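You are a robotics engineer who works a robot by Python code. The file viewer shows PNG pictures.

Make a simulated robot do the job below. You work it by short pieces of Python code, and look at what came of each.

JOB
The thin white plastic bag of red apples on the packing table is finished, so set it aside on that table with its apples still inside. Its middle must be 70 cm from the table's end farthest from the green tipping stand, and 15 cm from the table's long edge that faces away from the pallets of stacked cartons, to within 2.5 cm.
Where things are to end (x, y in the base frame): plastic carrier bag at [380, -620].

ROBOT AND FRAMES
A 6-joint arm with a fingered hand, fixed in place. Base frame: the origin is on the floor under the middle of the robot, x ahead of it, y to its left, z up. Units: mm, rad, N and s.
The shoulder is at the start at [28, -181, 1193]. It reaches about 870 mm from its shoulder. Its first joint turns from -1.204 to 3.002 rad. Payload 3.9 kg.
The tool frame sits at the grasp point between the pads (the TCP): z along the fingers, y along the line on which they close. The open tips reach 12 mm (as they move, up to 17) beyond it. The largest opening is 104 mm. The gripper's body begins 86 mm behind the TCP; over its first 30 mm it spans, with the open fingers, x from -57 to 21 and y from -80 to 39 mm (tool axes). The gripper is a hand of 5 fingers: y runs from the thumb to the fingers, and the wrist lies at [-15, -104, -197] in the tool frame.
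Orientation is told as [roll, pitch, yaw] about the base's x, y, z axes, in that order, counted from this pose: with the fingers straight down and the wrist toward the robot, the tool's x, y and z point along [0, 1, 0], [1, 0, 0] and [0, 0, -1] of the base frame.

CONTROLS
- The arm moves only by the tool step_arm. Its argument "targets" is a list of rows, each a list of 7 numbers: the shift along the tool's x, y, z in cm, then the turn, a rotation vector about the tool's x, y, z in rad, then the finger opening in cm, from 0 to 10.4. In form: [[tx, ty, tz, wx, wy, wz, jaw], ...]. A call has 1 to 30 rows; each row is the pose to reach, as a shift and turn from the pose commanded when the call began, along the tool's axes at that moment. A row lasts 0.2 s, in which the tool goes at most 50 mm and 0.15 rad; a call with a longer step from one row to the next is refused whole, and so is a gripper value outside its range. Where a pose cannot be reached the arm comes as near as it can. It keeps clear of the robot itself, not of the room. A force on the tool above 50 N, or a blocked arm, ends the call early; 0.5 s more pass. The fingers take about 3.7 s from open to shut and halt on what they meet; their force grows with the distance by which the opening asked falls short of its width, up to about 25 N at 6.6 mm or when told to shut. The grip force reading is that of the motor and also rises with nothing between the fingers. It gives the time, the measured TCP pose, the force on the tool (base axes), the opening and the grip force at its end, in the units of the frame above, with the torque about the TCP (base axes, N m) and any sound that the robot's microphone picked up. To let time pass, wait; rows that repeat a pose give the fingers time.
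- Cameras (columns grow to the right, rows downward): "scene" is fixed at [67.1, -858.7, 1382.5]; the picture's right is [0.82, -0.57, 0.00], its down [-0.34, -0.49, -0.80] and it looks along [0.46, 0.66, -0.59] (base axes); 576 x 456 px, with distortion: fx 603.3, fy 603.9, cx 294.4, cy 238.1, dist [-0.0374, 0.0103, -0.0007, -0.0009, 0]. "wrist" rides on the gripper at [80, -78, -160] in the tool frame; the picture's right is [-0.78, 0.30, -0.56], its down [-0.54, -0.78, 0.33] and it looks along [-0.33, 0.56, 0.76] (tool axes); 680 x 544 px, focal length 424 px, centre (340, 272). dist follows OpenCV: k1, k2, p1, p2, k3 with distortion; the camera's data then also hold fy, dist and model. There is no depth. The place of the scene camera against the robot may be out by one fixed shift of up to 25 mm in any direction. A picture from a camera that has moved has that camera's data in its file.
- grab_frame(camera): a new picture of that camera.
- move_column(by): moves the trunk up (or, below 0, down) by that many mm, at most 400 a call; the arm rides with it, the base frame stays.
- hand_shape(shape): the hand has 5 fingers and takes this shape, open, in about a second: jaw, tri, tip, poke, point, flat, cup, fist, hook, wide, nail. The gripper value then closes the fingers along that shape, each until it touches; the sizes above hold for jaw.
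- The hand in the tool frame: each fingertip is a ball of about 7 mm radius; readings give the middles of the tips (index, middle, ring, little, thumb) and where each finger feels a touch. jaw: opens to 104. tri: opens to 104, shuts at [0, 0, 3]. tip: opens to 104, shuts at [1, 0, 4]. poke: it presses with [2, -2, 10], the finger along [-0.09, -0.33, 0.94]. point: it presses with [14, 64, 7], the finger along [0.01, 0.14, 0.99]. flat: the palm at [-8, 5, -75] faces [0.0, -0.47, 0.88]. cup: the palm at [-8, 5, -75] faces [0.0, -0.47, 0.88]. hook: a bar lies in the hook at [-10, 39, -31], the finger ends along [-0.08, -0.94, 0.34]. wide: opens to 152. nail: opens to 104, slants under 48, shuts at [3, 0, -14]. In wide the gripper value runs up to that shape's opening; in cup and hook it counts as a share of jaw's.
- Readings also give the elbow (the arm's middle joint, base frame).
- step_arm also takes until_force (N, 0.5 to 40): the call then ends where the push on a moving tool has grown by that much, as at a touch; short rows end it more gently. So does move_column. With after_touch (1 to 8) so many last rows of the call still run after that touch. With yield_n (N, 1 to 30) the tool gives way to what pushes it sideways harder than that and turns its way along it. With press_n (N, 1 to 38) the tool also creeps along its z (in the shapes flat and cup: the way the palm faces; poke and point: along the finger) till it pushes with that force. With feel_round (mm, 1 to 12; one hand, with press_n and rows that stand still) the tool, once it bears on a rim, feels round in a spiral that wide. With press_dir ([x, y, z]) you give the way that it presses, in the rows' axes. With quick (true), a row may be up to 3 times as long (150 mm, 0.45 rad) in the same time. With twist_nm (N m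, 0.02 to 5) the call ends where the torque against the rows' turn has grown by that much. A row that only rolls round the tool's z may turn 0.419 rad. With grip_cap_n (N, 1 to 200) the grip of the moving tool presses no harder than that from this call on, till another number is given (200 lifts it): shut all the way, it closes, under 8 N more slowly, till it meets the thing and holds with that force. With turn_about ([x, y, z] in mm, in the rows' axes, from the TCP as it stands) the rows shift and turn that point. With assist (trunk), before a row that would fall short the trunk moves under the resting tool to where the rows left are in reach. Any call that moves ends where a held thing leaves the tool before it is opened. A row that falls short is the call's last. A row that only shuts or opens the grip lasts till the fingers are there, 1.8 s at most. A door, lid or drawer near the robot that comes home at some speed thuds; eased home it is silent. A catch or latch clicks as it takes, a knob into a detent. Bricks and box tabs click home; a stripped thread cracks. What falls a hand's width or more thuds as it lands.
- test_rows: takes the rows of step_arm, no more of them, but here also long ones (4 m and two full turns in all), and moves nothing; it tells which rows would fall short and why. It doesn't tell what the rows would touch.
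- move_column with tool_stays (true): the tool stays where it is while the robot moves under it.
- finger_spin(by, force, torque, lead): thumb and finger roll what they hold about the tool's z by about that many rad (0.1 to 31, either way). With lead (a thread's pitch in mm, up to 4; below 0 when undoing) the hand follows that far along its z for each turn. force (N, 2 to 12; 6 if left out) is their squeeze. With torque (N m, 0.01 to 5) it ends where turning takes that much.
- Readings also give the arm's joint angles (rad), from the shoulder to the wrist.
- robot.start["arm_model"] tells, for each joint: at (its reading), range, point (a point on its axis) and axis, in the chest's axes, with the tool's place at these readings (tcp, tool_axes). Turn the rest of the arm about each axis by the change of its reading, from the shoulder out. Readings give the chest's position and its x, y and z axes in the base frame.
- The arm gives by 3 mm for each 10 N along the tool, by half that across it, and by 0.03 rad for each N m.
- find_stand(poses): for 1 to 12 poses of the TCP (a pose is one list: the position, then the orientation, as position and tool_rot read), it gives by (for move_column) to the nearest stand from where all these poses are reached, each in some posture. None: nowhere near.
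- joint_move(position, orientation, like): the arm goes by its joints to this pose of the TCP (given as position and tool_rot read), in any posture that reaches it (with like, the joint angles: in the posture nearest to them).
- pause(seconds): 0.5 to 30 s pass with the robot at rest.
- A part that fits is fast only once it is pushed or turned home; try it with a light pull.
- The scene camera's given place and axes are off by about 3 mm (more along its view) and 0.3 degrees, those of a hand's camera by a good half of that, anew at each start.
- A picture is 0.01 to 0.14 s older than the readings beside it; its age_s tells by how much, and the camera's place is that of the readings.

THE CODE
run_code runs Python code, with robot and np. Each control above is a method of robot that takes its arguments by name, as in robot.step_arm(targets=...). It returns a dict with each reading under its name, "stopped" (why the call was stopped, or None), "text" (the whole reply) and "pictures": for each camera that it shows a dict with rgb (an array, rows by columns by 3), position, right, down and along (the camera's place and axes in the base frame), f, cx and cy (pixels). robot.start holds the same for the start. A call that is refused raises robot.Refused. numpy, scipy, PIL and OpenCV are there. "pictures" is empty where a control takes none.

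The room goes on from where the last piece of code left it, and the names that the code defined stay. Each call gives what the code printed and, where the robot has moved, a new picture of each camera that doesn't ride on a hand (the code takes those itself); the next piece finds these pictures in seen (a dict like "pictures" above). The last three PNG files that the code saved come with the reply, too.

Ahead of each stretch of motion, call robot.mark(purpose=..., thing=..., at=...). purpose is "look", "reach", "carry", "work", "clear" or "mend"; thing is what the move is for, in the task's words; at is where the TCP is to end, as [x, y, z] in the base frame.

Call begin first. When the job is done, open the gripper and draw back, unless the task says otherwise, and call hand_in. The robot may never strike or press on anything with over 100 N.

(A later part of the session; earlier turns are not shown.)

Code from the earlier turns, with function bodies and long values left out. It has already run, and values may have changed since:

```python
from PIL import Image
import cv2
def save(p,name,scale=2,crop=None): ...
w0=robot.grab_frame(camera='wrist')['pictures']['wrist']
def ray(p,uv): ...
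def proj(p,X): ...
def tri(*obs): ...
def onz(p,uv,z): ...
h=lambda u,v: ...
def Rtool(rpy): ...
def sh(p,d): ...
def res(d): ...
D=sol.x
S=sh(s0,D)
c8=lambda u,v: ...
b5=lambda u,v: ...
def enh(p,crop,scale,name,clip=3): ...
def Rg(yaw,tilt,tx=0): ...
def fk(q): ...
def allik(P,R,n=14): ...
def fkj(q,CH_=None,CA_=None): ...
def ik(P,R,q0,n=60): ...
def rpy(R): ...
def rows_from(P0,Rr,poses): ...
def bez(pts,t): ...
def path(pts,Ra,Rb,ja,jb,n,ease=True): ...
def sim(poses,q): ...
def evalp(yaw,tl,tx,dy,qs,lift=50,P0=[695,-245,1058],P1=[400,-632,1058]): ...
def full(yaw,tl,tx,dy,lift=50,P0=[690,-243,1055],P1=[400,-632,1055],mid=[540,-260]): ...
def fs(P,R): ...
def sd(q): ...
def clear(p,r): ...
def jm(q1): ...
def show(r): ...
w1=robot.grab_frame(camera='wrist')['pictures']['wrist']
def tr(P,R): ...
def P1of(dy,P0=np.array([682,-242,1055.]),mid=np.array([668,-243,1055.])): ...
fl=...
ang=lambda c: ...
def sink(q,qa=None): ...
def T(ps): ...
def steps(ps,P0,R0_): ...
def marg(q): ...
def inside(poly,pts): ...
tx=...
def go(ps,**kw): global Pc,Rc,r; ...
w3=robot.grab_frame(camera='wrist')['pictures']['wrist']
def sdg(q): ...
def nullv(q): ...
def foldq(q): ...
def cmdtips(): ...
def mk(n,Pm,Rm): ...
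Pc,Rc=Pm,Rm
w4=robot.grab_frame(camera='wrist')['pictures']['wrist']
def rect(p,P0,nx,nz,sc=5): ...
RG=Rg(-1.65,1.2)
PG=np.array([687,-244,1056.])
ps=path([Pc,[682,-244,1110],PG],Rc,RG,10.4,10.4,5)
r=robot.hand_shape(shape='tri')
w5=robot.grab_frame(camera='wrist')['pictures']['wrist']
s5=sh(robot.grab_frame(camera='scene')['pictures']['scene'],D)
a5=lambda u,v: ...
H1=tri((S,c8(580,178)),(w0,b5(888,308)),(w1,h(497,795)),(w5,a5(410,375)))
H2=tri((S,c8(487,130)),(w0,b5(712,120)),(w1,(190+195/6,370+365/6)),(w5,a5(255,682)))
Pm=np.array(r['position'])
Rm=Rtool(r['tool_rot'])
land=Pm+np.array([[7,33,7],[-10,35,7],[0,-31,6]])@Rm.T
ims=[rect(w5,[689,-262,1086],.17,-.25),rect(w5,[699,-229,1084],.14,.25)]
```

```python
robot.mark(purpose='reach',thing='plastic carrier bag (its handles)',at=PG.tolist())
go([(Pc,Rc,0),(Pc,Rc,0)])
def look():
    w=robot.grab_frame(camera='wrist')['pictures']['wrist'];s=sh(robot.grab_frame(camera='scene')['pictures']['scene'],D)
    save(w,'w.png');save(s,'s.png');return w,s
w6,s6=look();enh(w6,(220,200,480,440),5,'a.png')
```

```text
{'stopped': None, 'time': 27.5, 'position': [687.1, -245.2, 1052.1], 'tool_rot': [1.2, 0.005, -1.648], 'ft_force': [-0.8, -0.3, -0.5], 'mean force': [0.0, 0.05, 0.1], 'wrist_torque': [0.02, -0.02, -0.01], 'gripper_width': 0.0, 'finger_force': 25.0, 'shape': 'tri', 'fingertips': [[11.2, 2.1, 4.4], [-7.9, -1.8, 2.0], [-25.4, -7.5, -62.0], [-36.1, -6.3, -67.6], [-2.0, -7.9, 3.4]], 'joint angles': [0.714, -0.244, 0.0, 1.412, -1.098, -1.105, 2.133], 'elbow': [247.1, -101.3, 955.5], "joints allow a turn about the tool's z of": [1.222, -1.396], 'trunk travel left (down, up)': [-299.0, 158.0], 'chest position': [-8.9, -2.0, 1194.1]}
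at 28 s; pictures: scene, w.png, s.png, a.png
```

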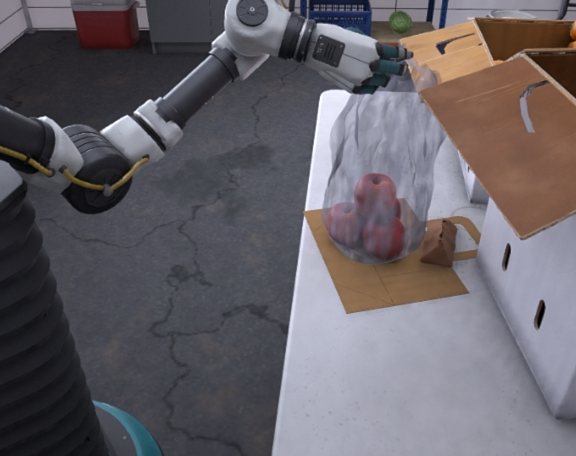

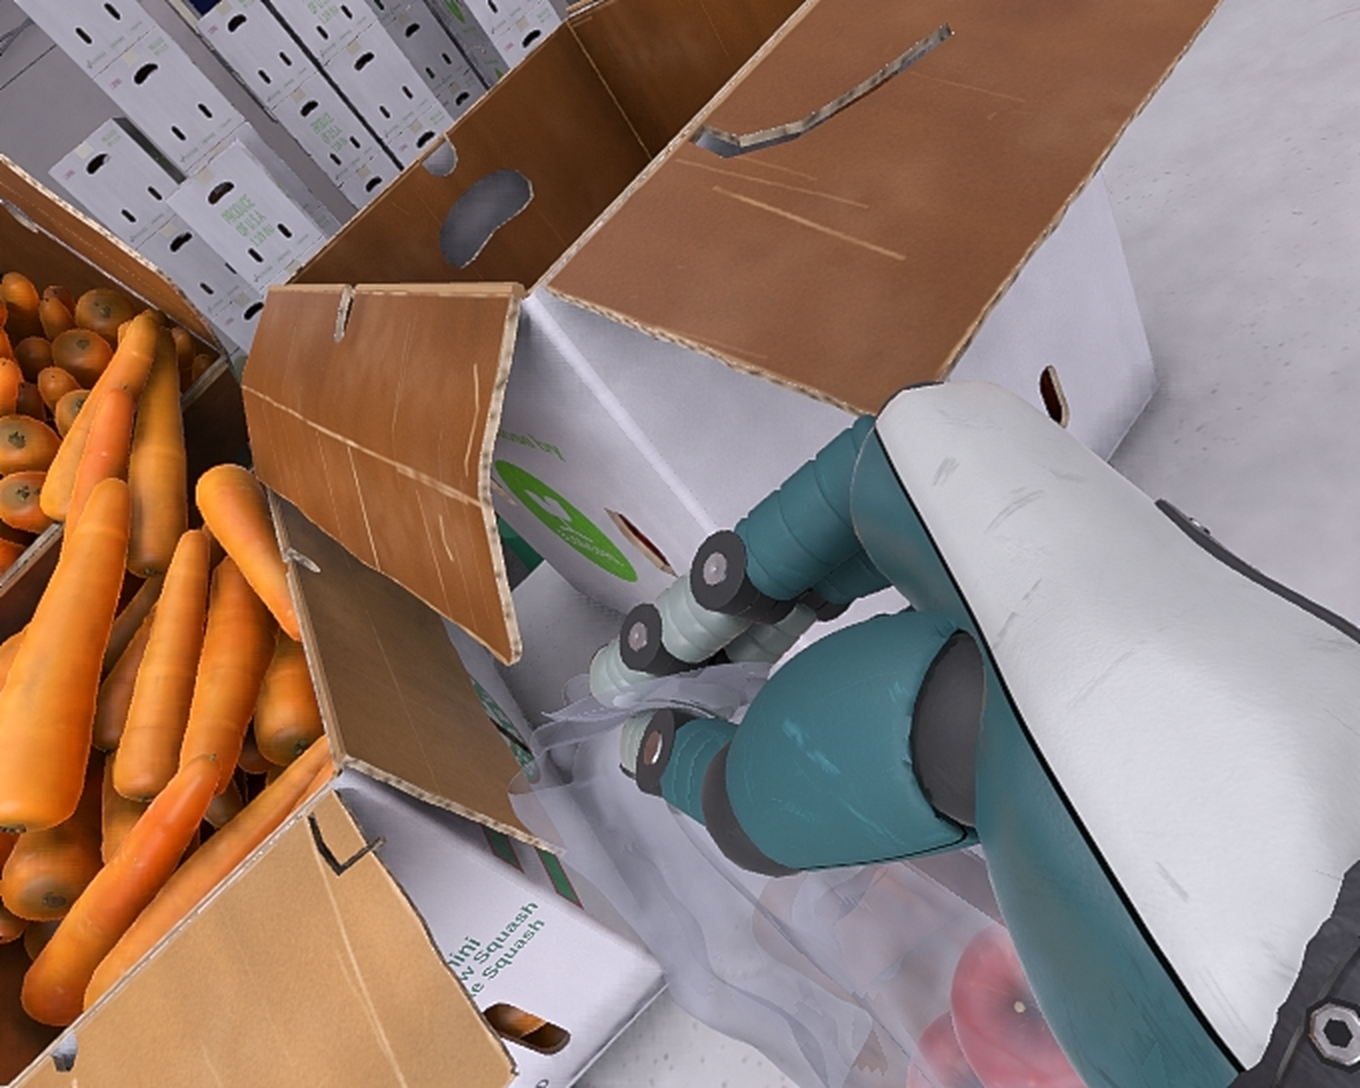

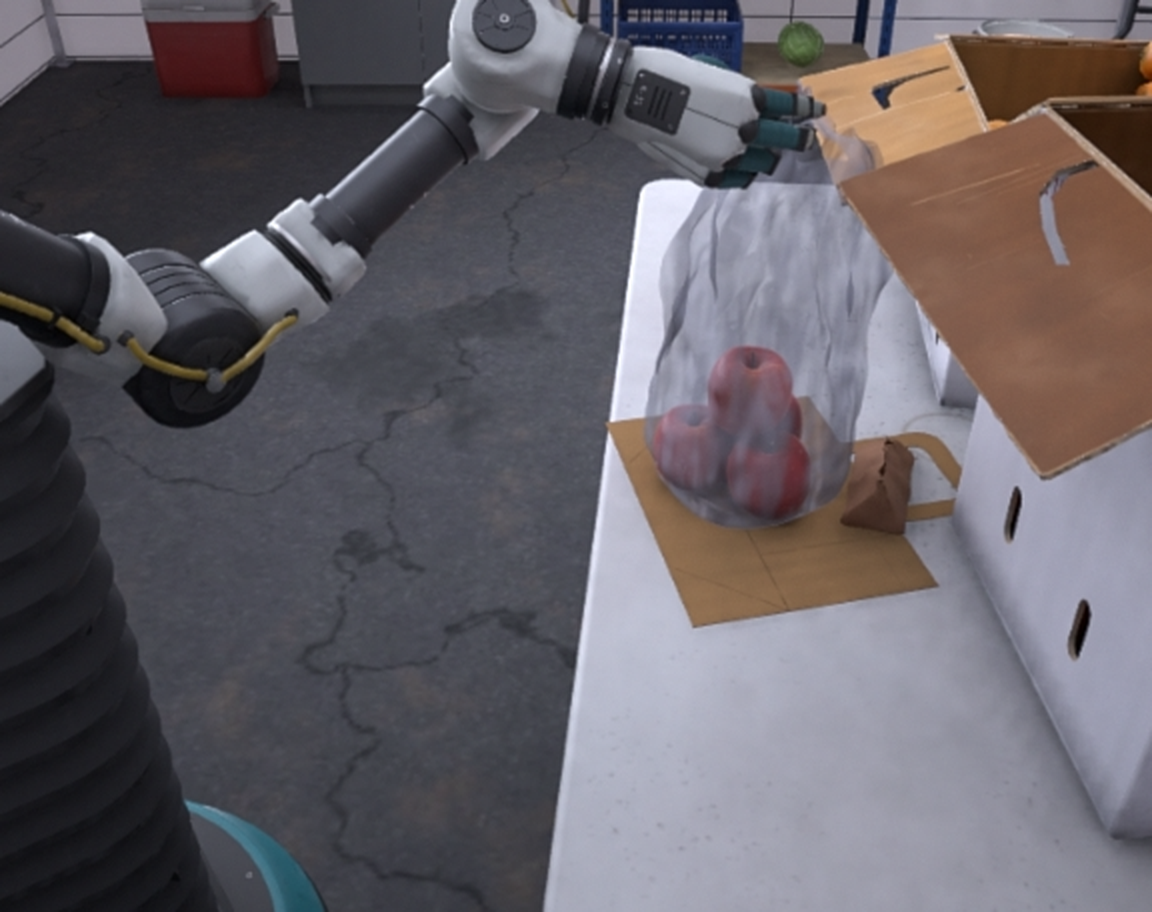

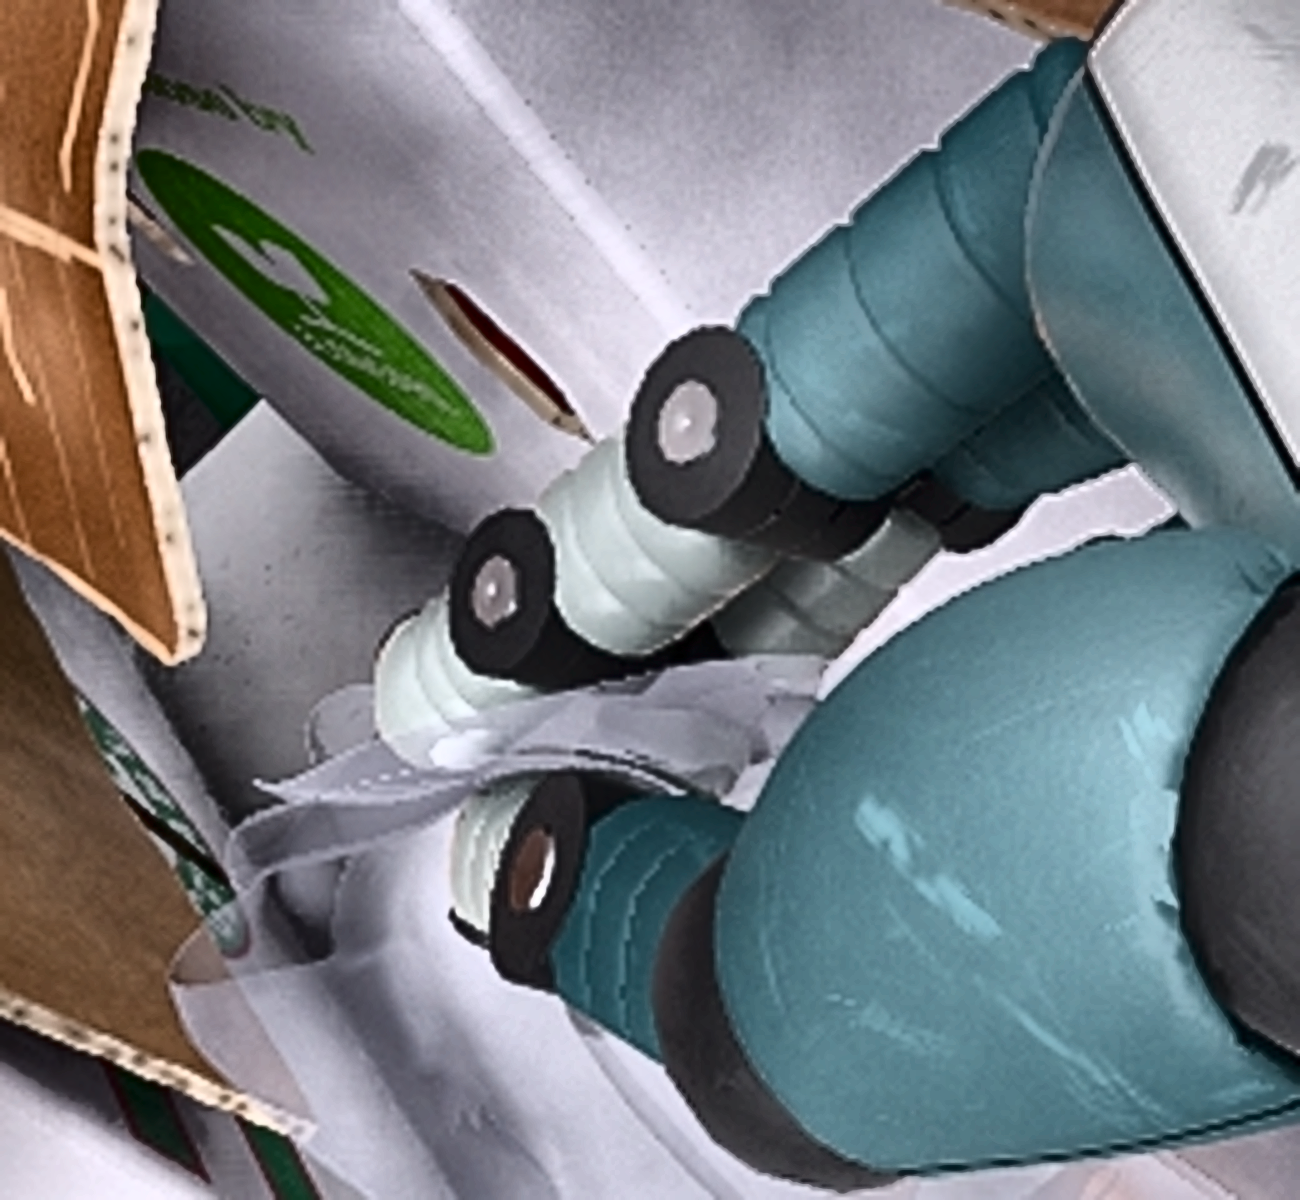

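```python
ps=path([Pc,[668,-241,1080],[664,-241,1120]],Rc,Rg(-1.52,1.18),0,0,9);print(T(ps))
robot.mark(purpose='carry',thing='plastic carrier bag',at=[380,-620,1070])
go(ps);w7,s7=look();enh(w7,(220,200,480,440),5,'a.png')
```

```text
every row is in reach
{'stopped': None, 'time': 32.8, 'position': [664.0, -242.2, 1120.4], 'tool_rot': [1.177, 0.006, -1.524], 'ft_force': [0.3, 0.0, -5.7], 'wrist_torque': [0.01, -0.11, -0.02], 'gripper_width': 0.0, 'finger_force': 25.3, 'shape': 'tri', 'fingertips': [[11.2, 2.1, 4.4], [-9.0, -0.6, 1.2], [-24.6, -4.2, -64.7], [-36.9, -4.7, -69.4], [-2.5, -7.2, 3.0]], 'joint angles': [0.773, -0.26, 0.0, 1.641, -0.899, -1.22, 1.785], 'elbow': [258.1, -96.0, 970.5], "joints allow a turn about the tool's z of": [1.396, -4.189], 'trunk travel left (down, up)': [-299.0, 158.0], 'chest position': [-10.3, -1.8, 1194.0]}
at 33 s; pictures: scene, w.png, s.png, a.png
```

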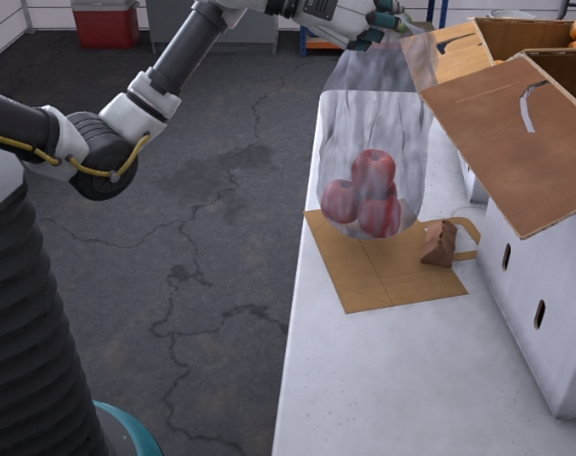

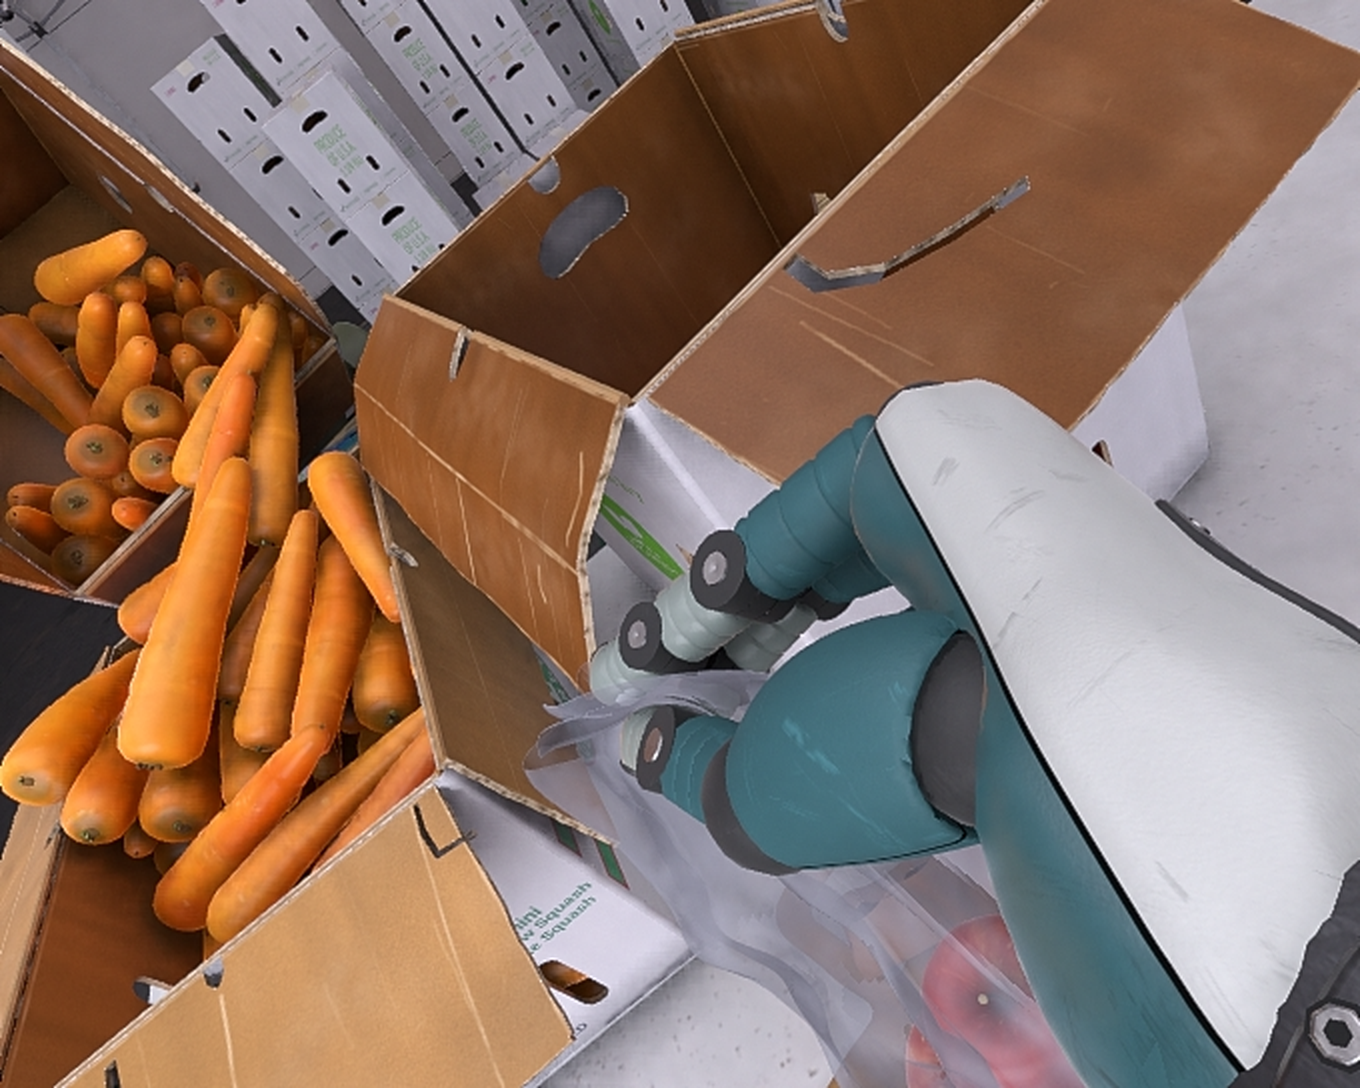

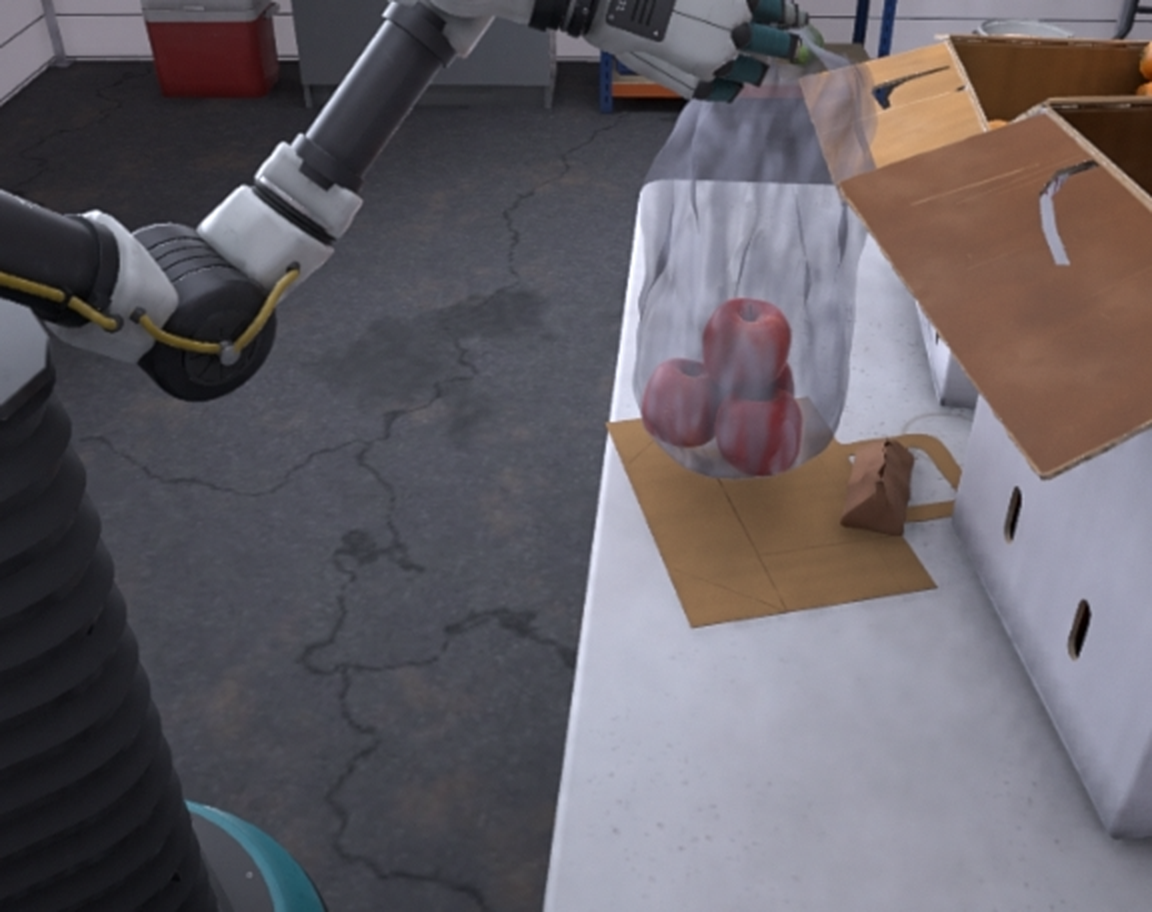

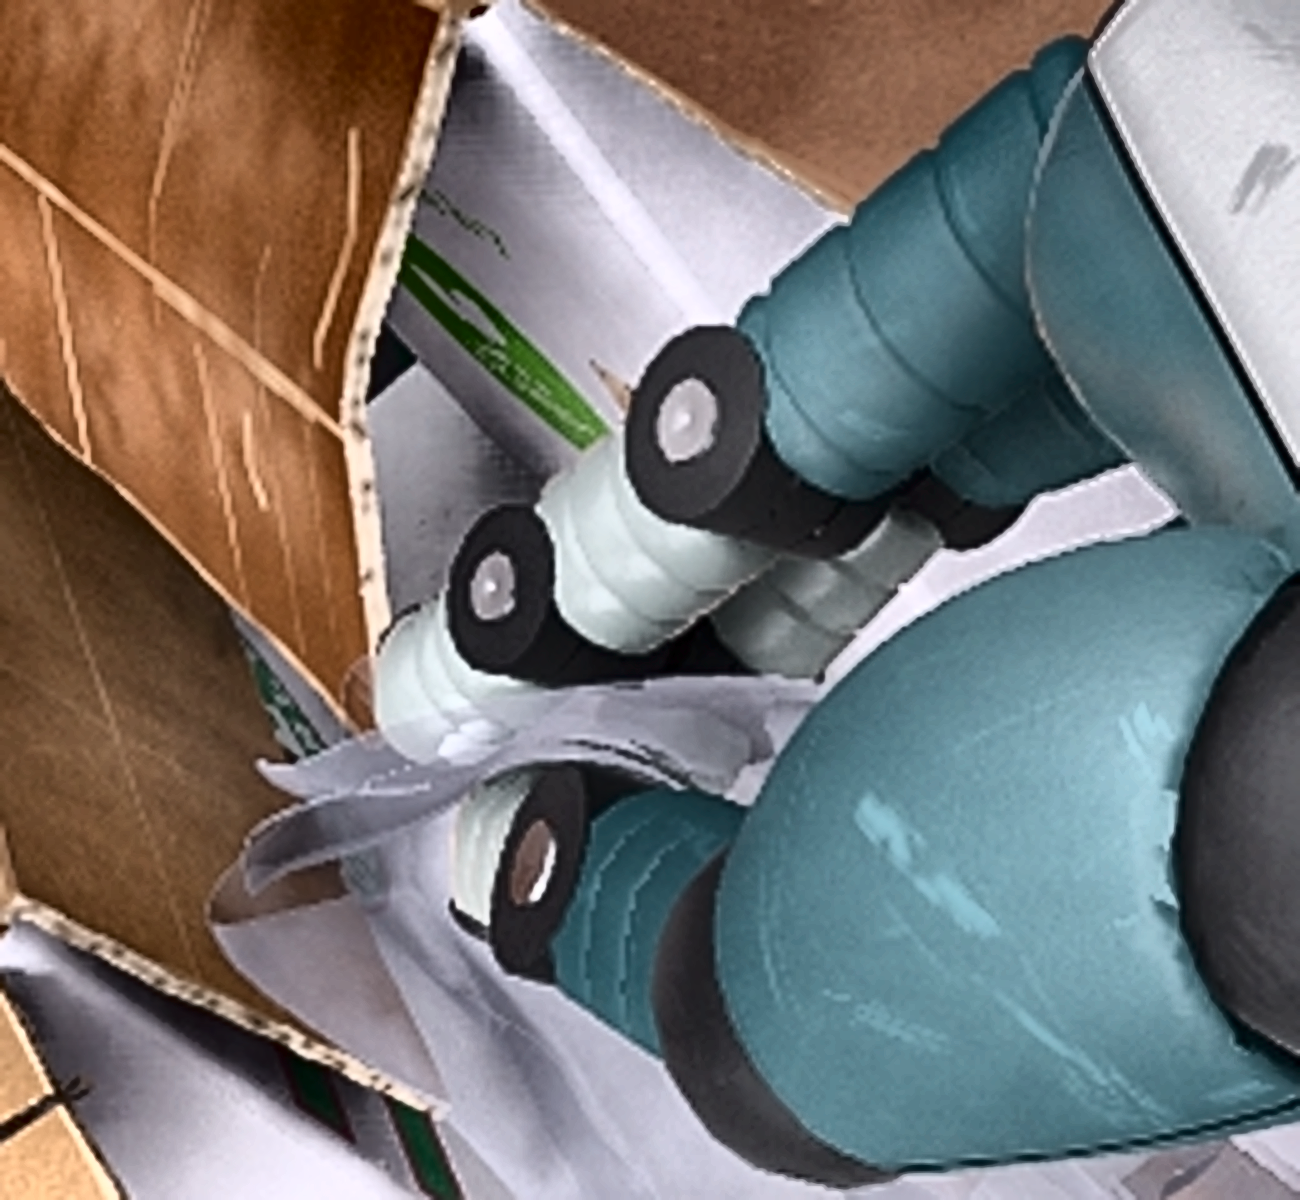

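```python
print('before',tri((S,h(753,353)),(w0,h(565,400)),(w5,h(1019,1008))))
print('now',tri((s7,h(750,304)),(w7,h(983,999))))
save(s7,'a.png',6,(300,110,460,260))
from scipy.interpolate import CubicSpline,PchipInterpolator
def carry(Pend,yawend,tlend,n=26):
    W=np.array([[*Pc],[600,-236,1122],[540,-268,1122],[495,-345,1120],[450,-460,1115],[*Pend]])
    s=np.r_[0,np.cumsum(np.linalg.norm(np.diff(W,axis=0),axis=1))];s/=s[-1]
    cs=CubicSpline(s,W,bc_type='natural');yw=PchipInterpolator(s,[-1.52,-1.28,-1.33,-1.65,-2.15,yawend]);tl=PchipInterpolator(s,[1.18,1.1,1.1,1.15,1.22,tlend])
    out=[]
    for t in np.linspace(0,1,n+1)[1:]:
        t=3*t*t-2*t**3;out.append((cs(t),Rg(float(yw(t)),float(tl(t))),0))
    return out
ps=carry([382,-622,1105],-2.5,1.27)
q=np.array(r['joint angles'])
for P,R,_ in ps:
    q,e=ik(P,R,q);print(P.round(),q,round(marg(q),2),round(sd(q)),round(np.linalg.norm(fl[:96,:2]-P[:2],axis=1).min()))
print(steps(ps,Pc,Rc),T(ps+[([382,-622,1050],ps[-1][1],0)]))
```

```text
before (array([ 666.1, -236.1,  861.1]), [array([-1.1,  0.9, -0.1]), array([-0.8, -0.1, -0.6]), array([ 1.8, -0.9,  0.7])])
now (array([ 655. , -238.6,  910.4]), [array([-1.5,  0.9, -0.7]), array([ 1.5, -0.9,  0.7])])
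[ 662. -241. 1120.] [ 0.76 -0.25  0.    1.65 -0.87 -1.21  1.77] 0.04 -88 89
[ 655. -239. 1120.] [ 0.75 -0.25  0.    1.7  -0.82 -1.23  1.7 ] 0.04 -89 89
[ 645. -237. 1121.] [ 0.73 -0.24  0.    1.77 -0.75 -1.26  1.61] 0.04 -90 91
[ 631. -236. 1121.] [ 0.72 -0.23  0.    1.86 -0.66 -1.32  1.51] 0.04 -90 94
[ 614. -235. 1122.] [ 0.7  -0.22  0.    1.95 -0.59 -1.38  1.43] 0.05 -88 98
[ 594. -237. 1122.] [ 0.67 -0.22  0.    2.03 -0.57 -1.42  1.38] 0.04 -84 104
[ 573. -245. 1122.] [ 0.64 -0.22  0.    2.11 -0.57 -1.46  1.36] 0.04 -80 110
[ 551. -258. 1122.] [ 0.61 -0.19  0.    2.18 -0.57 -1.51  1.35] 0.06 -76 117
[ 532. -277. 1122.] [ 0.58 -0.14  0.    2.24 -0.55 -1.56  1.37] 0.1 -71 124
[ 516. -300. 1121.] [ 0.56 -0.09  0.    2.27 -0.6  -1.57  1.44] 0.14 -70 129
[ 503. -326. 1121.] [ 0.53 -0.05  0.    2.26 -0.68 -1.56  1.53] 0.17 -72 130
[ 492. -353. 1120.] [ 0.51  0.01  0.    2.25 -0.74 -1.58  1.63] 0.23 -75 129
[ 480. -382. 1119.] [ 0.5   0.08  0.    2.21 -0.81 -1.6   1.75] 0.29 -79 127
[ 470. -409. 1117.] [ 0.49  0.14  0.    2.17 -0.86 -1.64  1.86] 0.36 -84 125
[ 459. -437. 1116.] [ 0.48  0.22  0.    2.12 -0.89 -1.69  1.97] 0.43 -88 123
[ 449. -464. 1115.] [ 0.46  0.31  0.    2.08 -0.88 -1.74  2.06] 0.52 -87 121
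[ 438. -489. 1113.] [ 0.44  0.41  0.    2.05 -0.84 -1.79  2.15] 0.61 -83 120
[ 428. -514. 1112.] [ 0.42  0.5   0.    2.02 -0.8  -1.83  2.24] 0.69 -78 119
[ 419. -537. 1111.] [ 0.39  0.58  0.    2.   -0.75 -1.87  2.32] 0.77 -71 118
[ 410. -557. 1109.] [ 0.36  0.67  0.    1.97 -0.69 -1.9   2.4 ] 0.84 -65 117
[ 402. -576. 1108.] [ 0.32  0.74  0.    1.96 -0.63 -1.92  2.47] 0.91 -57 118
[ 395. -592. 1107.] [ 0.29  0.81  0.    1.94 -0.56 -1.94  2.54] 0.97 -50 122
[ 390. -604. 1106.] [ 0.25  0.88  0.    1.94 -0.49 -1.95  2.61] 1.03 -43 126
[ 385. -614. 1106.] [ 0.21  0.93  0.    1.93 -0.44 -1.96  2.67] 1.07 -37 131
[ 383. -620. 1105.] [ 0.19  0.97  0.    1.93 -0.4  -1.96  2.71] 1.1 -33 134
[ 382. -622. 1105.] [ 0.18  0.98  0.    1.93 -0.38 -1.96  2.72] 1.11 -32 135
(np.float64(30.15673685085404), 0.1352399635316097) every row is in reach
at 34 s; pictures: scene, a.png
```

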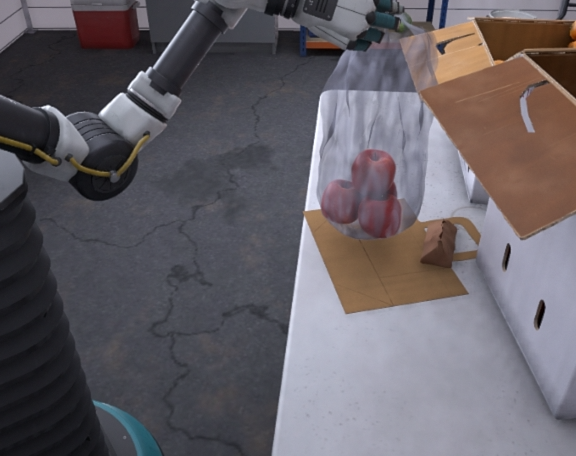

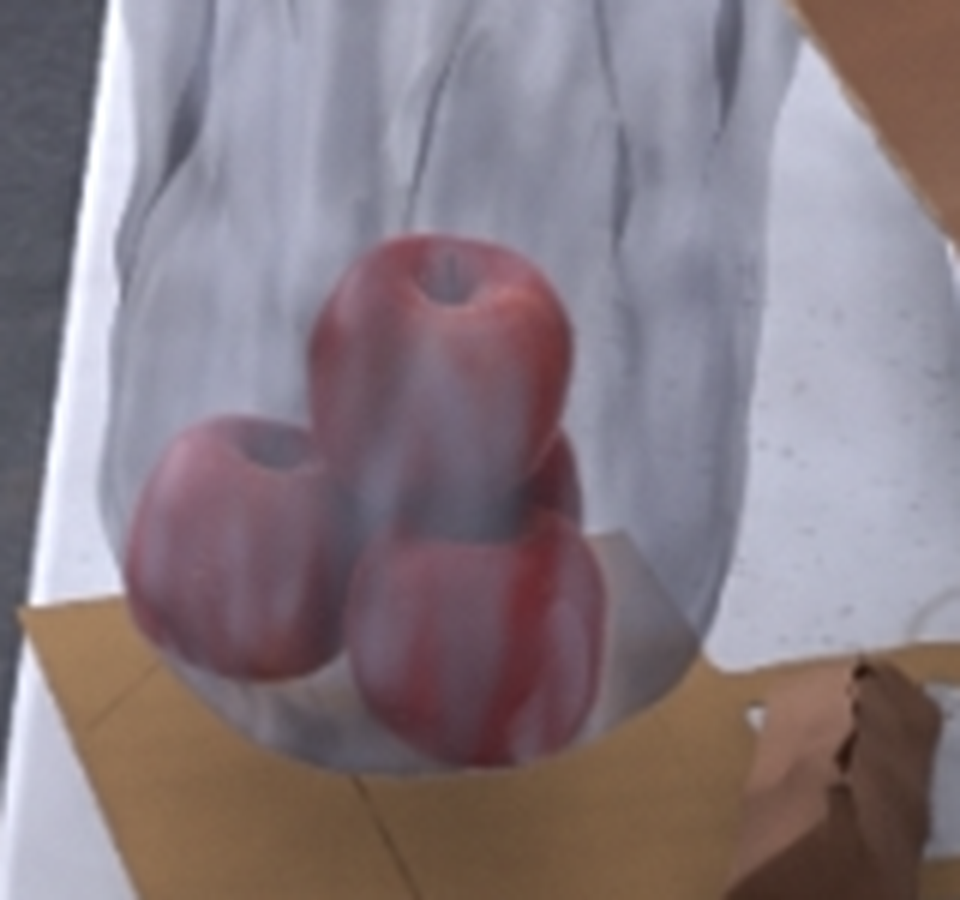

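```python
def ortho(p,z=737,xr=(150,750),yr=(-900,-300)):
    X,Y=np.meshgrid(np.arange(*xr,1.),np.arange(yr[1],yr[0],-1.));P=np.c_[X.ravel(),Y.ravel(),np.full(X.size,z)]
    uv=proj(p,P).reshape(*X.shape,2).astype(np.float32);im=cv2.remap(p['rgb'],uv[...,0],uv[...,1],cv2.INTER_LINEAR)
    c=(380-xr[0],yr[1]+620);cv2.circle(im,c,100,(0,255,0),1);cv2.circle(im,c,25,(0,255,0),1);return im
Image.fromarray(np.vstack([np.hstack([ortho(S),ortho(w1)]),np.hstack([ortho(w5),ortho(w4)])])).save('a.png')
print('far corner',onz(w3,h(1310,312),737),onz(w3,h(1355,300),737))
```

```text
far corner [  391.2 -1522.3   737. ] [  348.9 -1502.7   737. ]
at 34 s; pictures: a.png
```

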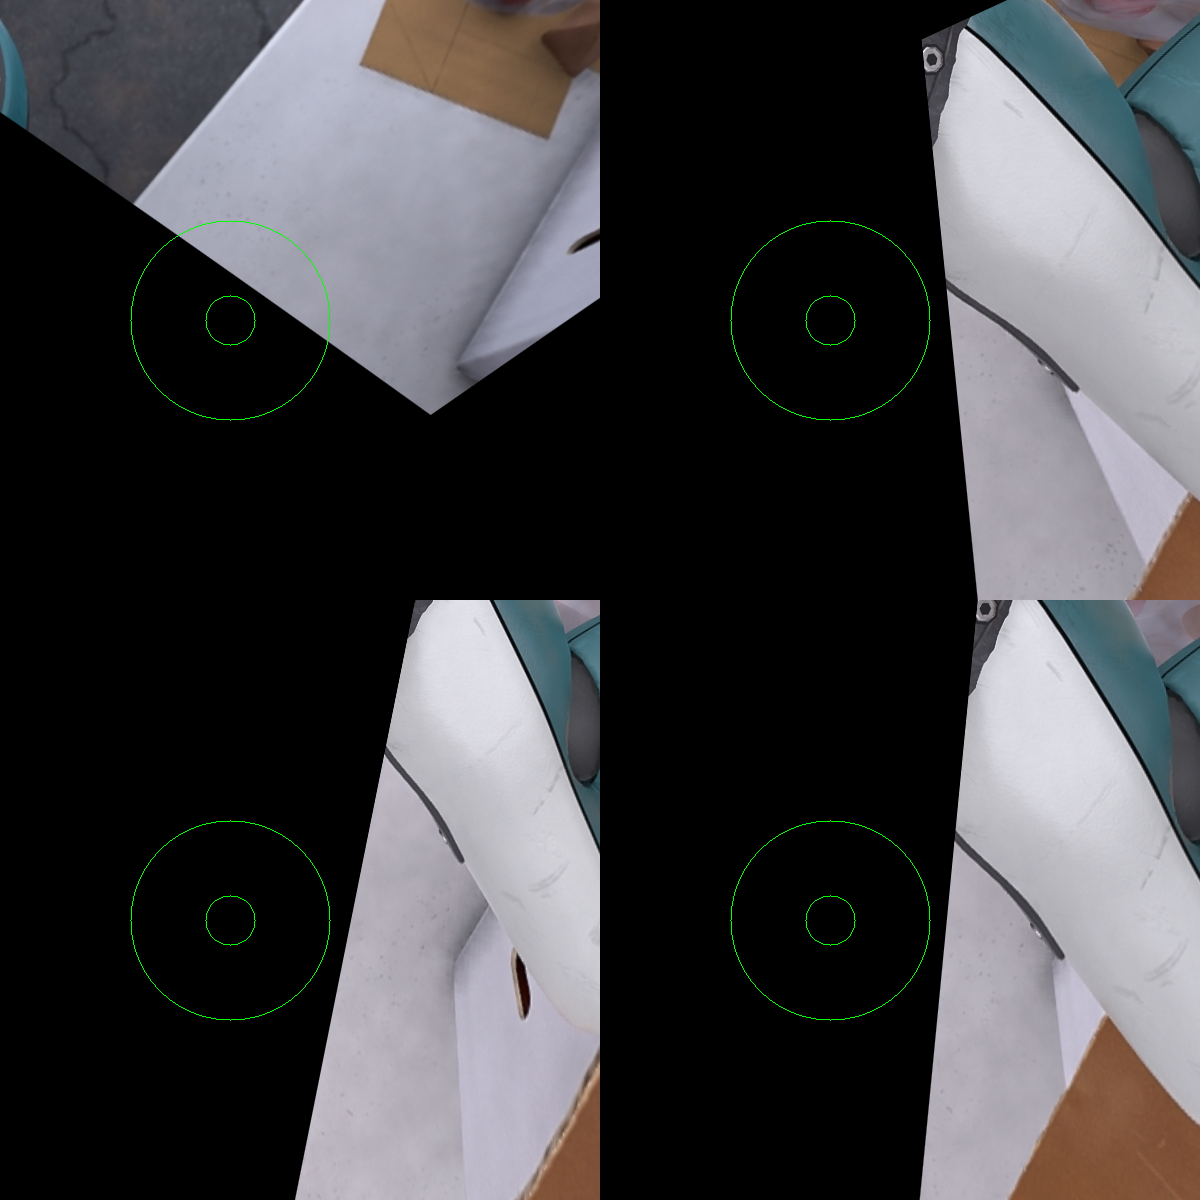

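```python
ps=carry([383,-624,1108],-2.55,1.28,30);tx=T(ps+[([383,-624,1045],ps[-1][1],0)]);print(tx,steps(ps,Pc,Rc))
if tx.startswith('every'):
    robot.mark(purpose='carry',thing='plastic carrier bag',at=[383,-624,1056])
    go(ps);w8,s8=look()
```

```text
Traceback (most recent call last):
  File "code48", line 1, in <module>
    ps=carry([383,-624,1108],-2.55,1.28,30);tx=T(ps+[([383,-624,1045],ps[-1][1],0)]);print(tx,steps(ps,Pc,Rc))
                                               ~^^^^^^^^^^^^^^^^^^^^^^^^^^^^^^^^^^^^
  File "code30", line 1, in T
    def T(ps): return robot.test_rows(targets=rows_from(Pc,Rc,ps))['text'].split('\n')[0].split('; with assist')[0][:200]
                      ~~~~~~~~~~~~~~~^^^^^^^^^^^^^^^^^^^^^^^^^^^^^
Refused: the rows must be a list of 1 to 30 entries
at 34 s; pictures: none, as the robot has not moved
```

```python
tx=T(ps[1:]+[([383,-624,1045],ps[-1][1],0)]);print(tx,steps(ps,Pc,Rc))
if tx.startswith('every'):
    robot.mark(purpose='carry',thing='plastic carrier bag',at=[383,-624,1056])
    go(ps);w8,s8=look()
```

```text
every row is in reach (np.float64(26.196304025790475), 0.11605978423065508)
{'stopped': None, 'time': 40.5, 'position': [381.9, -622.8, 1105.8], 'tool_rot': [1.274, -0.004, -2.555], 'ft_force': [0.3, -0.2, -6.3], 'wrist_torque': [-0.05, -0.06, 0.01], 'gripper_width': 0.0, 'finger_force': 25.0, 'shape': 'tri', 'fingertips': [[12.1, 4.6, 5.1], [-9.0, -0.6, 1.2], [-24.6, -4.2, -64.7], [-36.9, -4.7, -69.4], [-1.0, -7.0, 2.3]], 'joint angles': [0.269, 0.895, 0.0, 1.887, -0.506, -1.974, 2.627], 'elbow': [98.1, -439.8, 993.0], "joints allow a turn about the tool's z of": [0.0, -0.698], 'trunk travel left (down, up)': [-299.0, 158.0], 'chest position': [-11.4, -5.7, 1193.8]}
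at 41 s; pictures: scene, w.png, s.png
```

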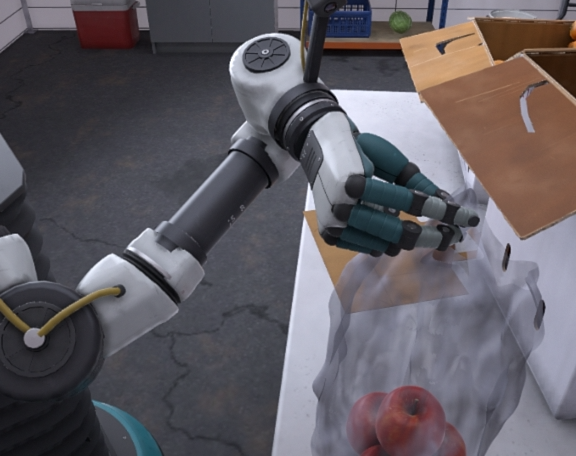

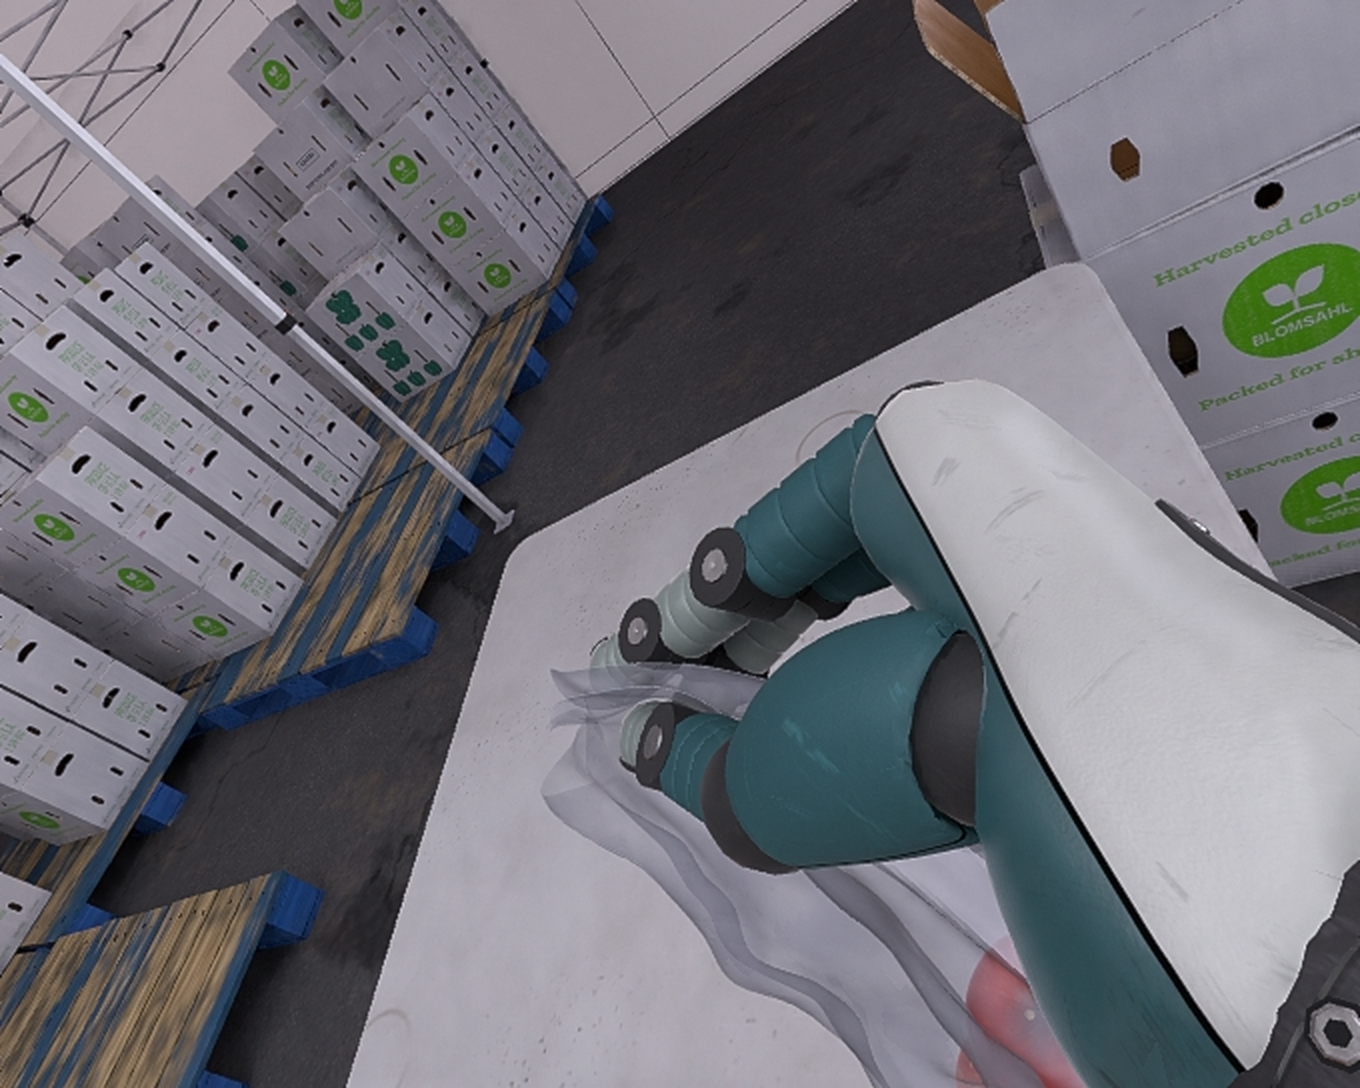

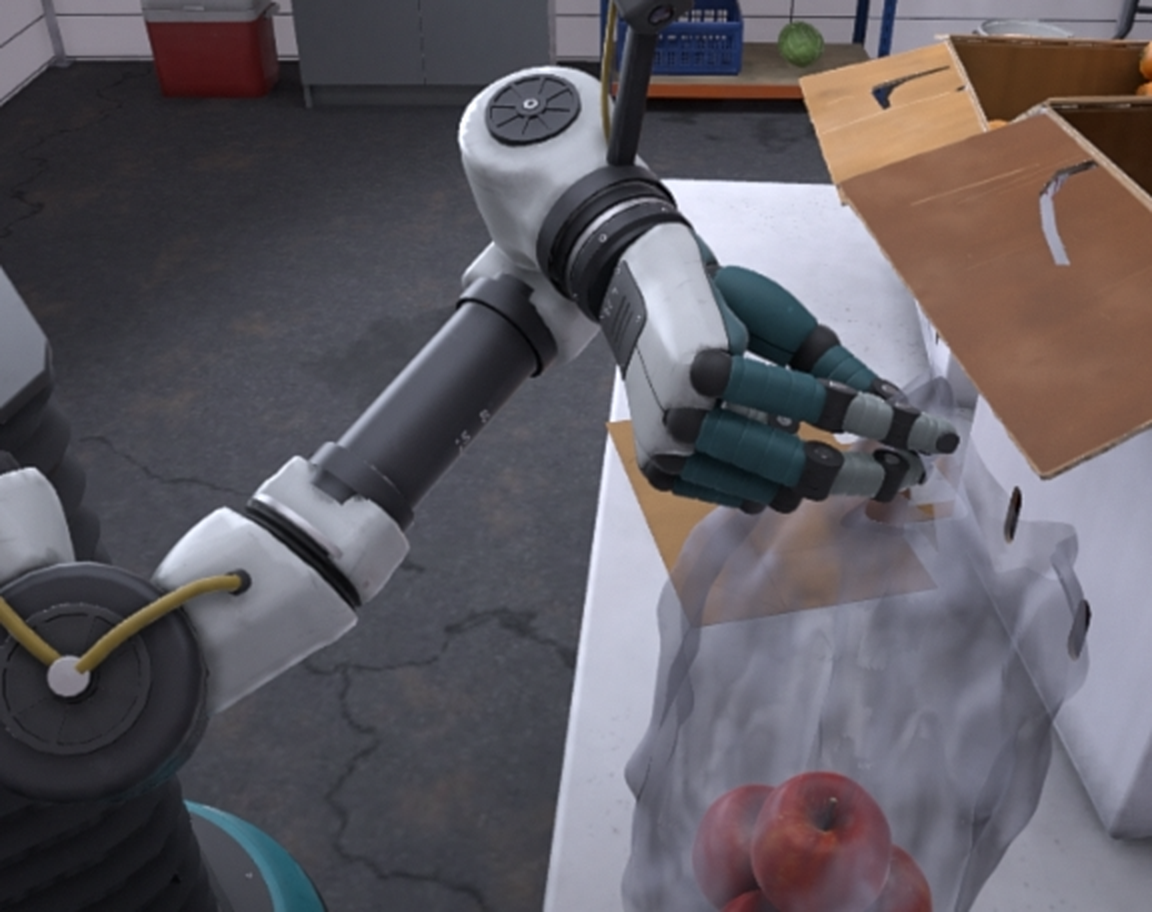

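```python
print('stem',tri((s8,h(833,800)),(w8,h(1030,1015))))
def redc(s):
    im=s['rgb'].astype(int);m=(im[...,0]-im[...,1]>35)&(im[...,2]>=im[...,1]-8);m[:340]=0;v,u=np.nonzero(m);return round(u.mean(),1),round(v.mean(),1),v.min(),len(u)
print(redc(s8))
for k in range(5):
    g=robot.grab_frame(camera='scene');print(g.get('time'),redc(g['pictures']['scene']))
e1,e2=onz(w8,h(540,525),737),onz(w8,h(1050,268),737);l1,l2=onz(S,h(547,912),737),onz(S,h(638,200),737)
def dist(P,a,b): u=(b-a)[:2];u/=np.linalg.norm(u);d=np.array(P[:2])-a[:2];return round(abs(u[0]*d[1]-u[1]*d[0]))
print(e1,e2,dist([380,-620],e1,e2),dist([380,-620],l1,l2))
print('top apple',onz(s8,h(821,842),862),'sides',onz(s8,h(622,890),830),onz(s8,h(985,890),830))
w9,s9=look()
```

```text
stem (array([ 381.7, -619. ,  887.5]), [array([-1. ,  0.7, -0.3]), array([ 1. , -0.7,  0.3])])
(np.float64(399.9), np.float64(417.5), np.int64(386), 2926)
None (np.float64(399.6), np.float64(417.2), np.int64(386), 2945)
None (np.float64(399.3), np.float64(417.2), np.int64(386), 2971)
None (np.float64(399.3), np.float64(417.2), np.int64(386), 2975)
None (np.float64(399.4), np.float64(417.3), np.int64(386), 2987)
None (np.float64(399.2), np.float64(417.4), np.int64(386), 3000)
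[  350.7 -1522.6   737. ] [ -161.7 -1075.8   737. ] 700 147
top apple [ 376.3 -622.2  862. ] sides [ 291.  -569.6  830. ] [ 444.7 -678.2  830. ]
at 46 s; pictures: w.png, s.png
```

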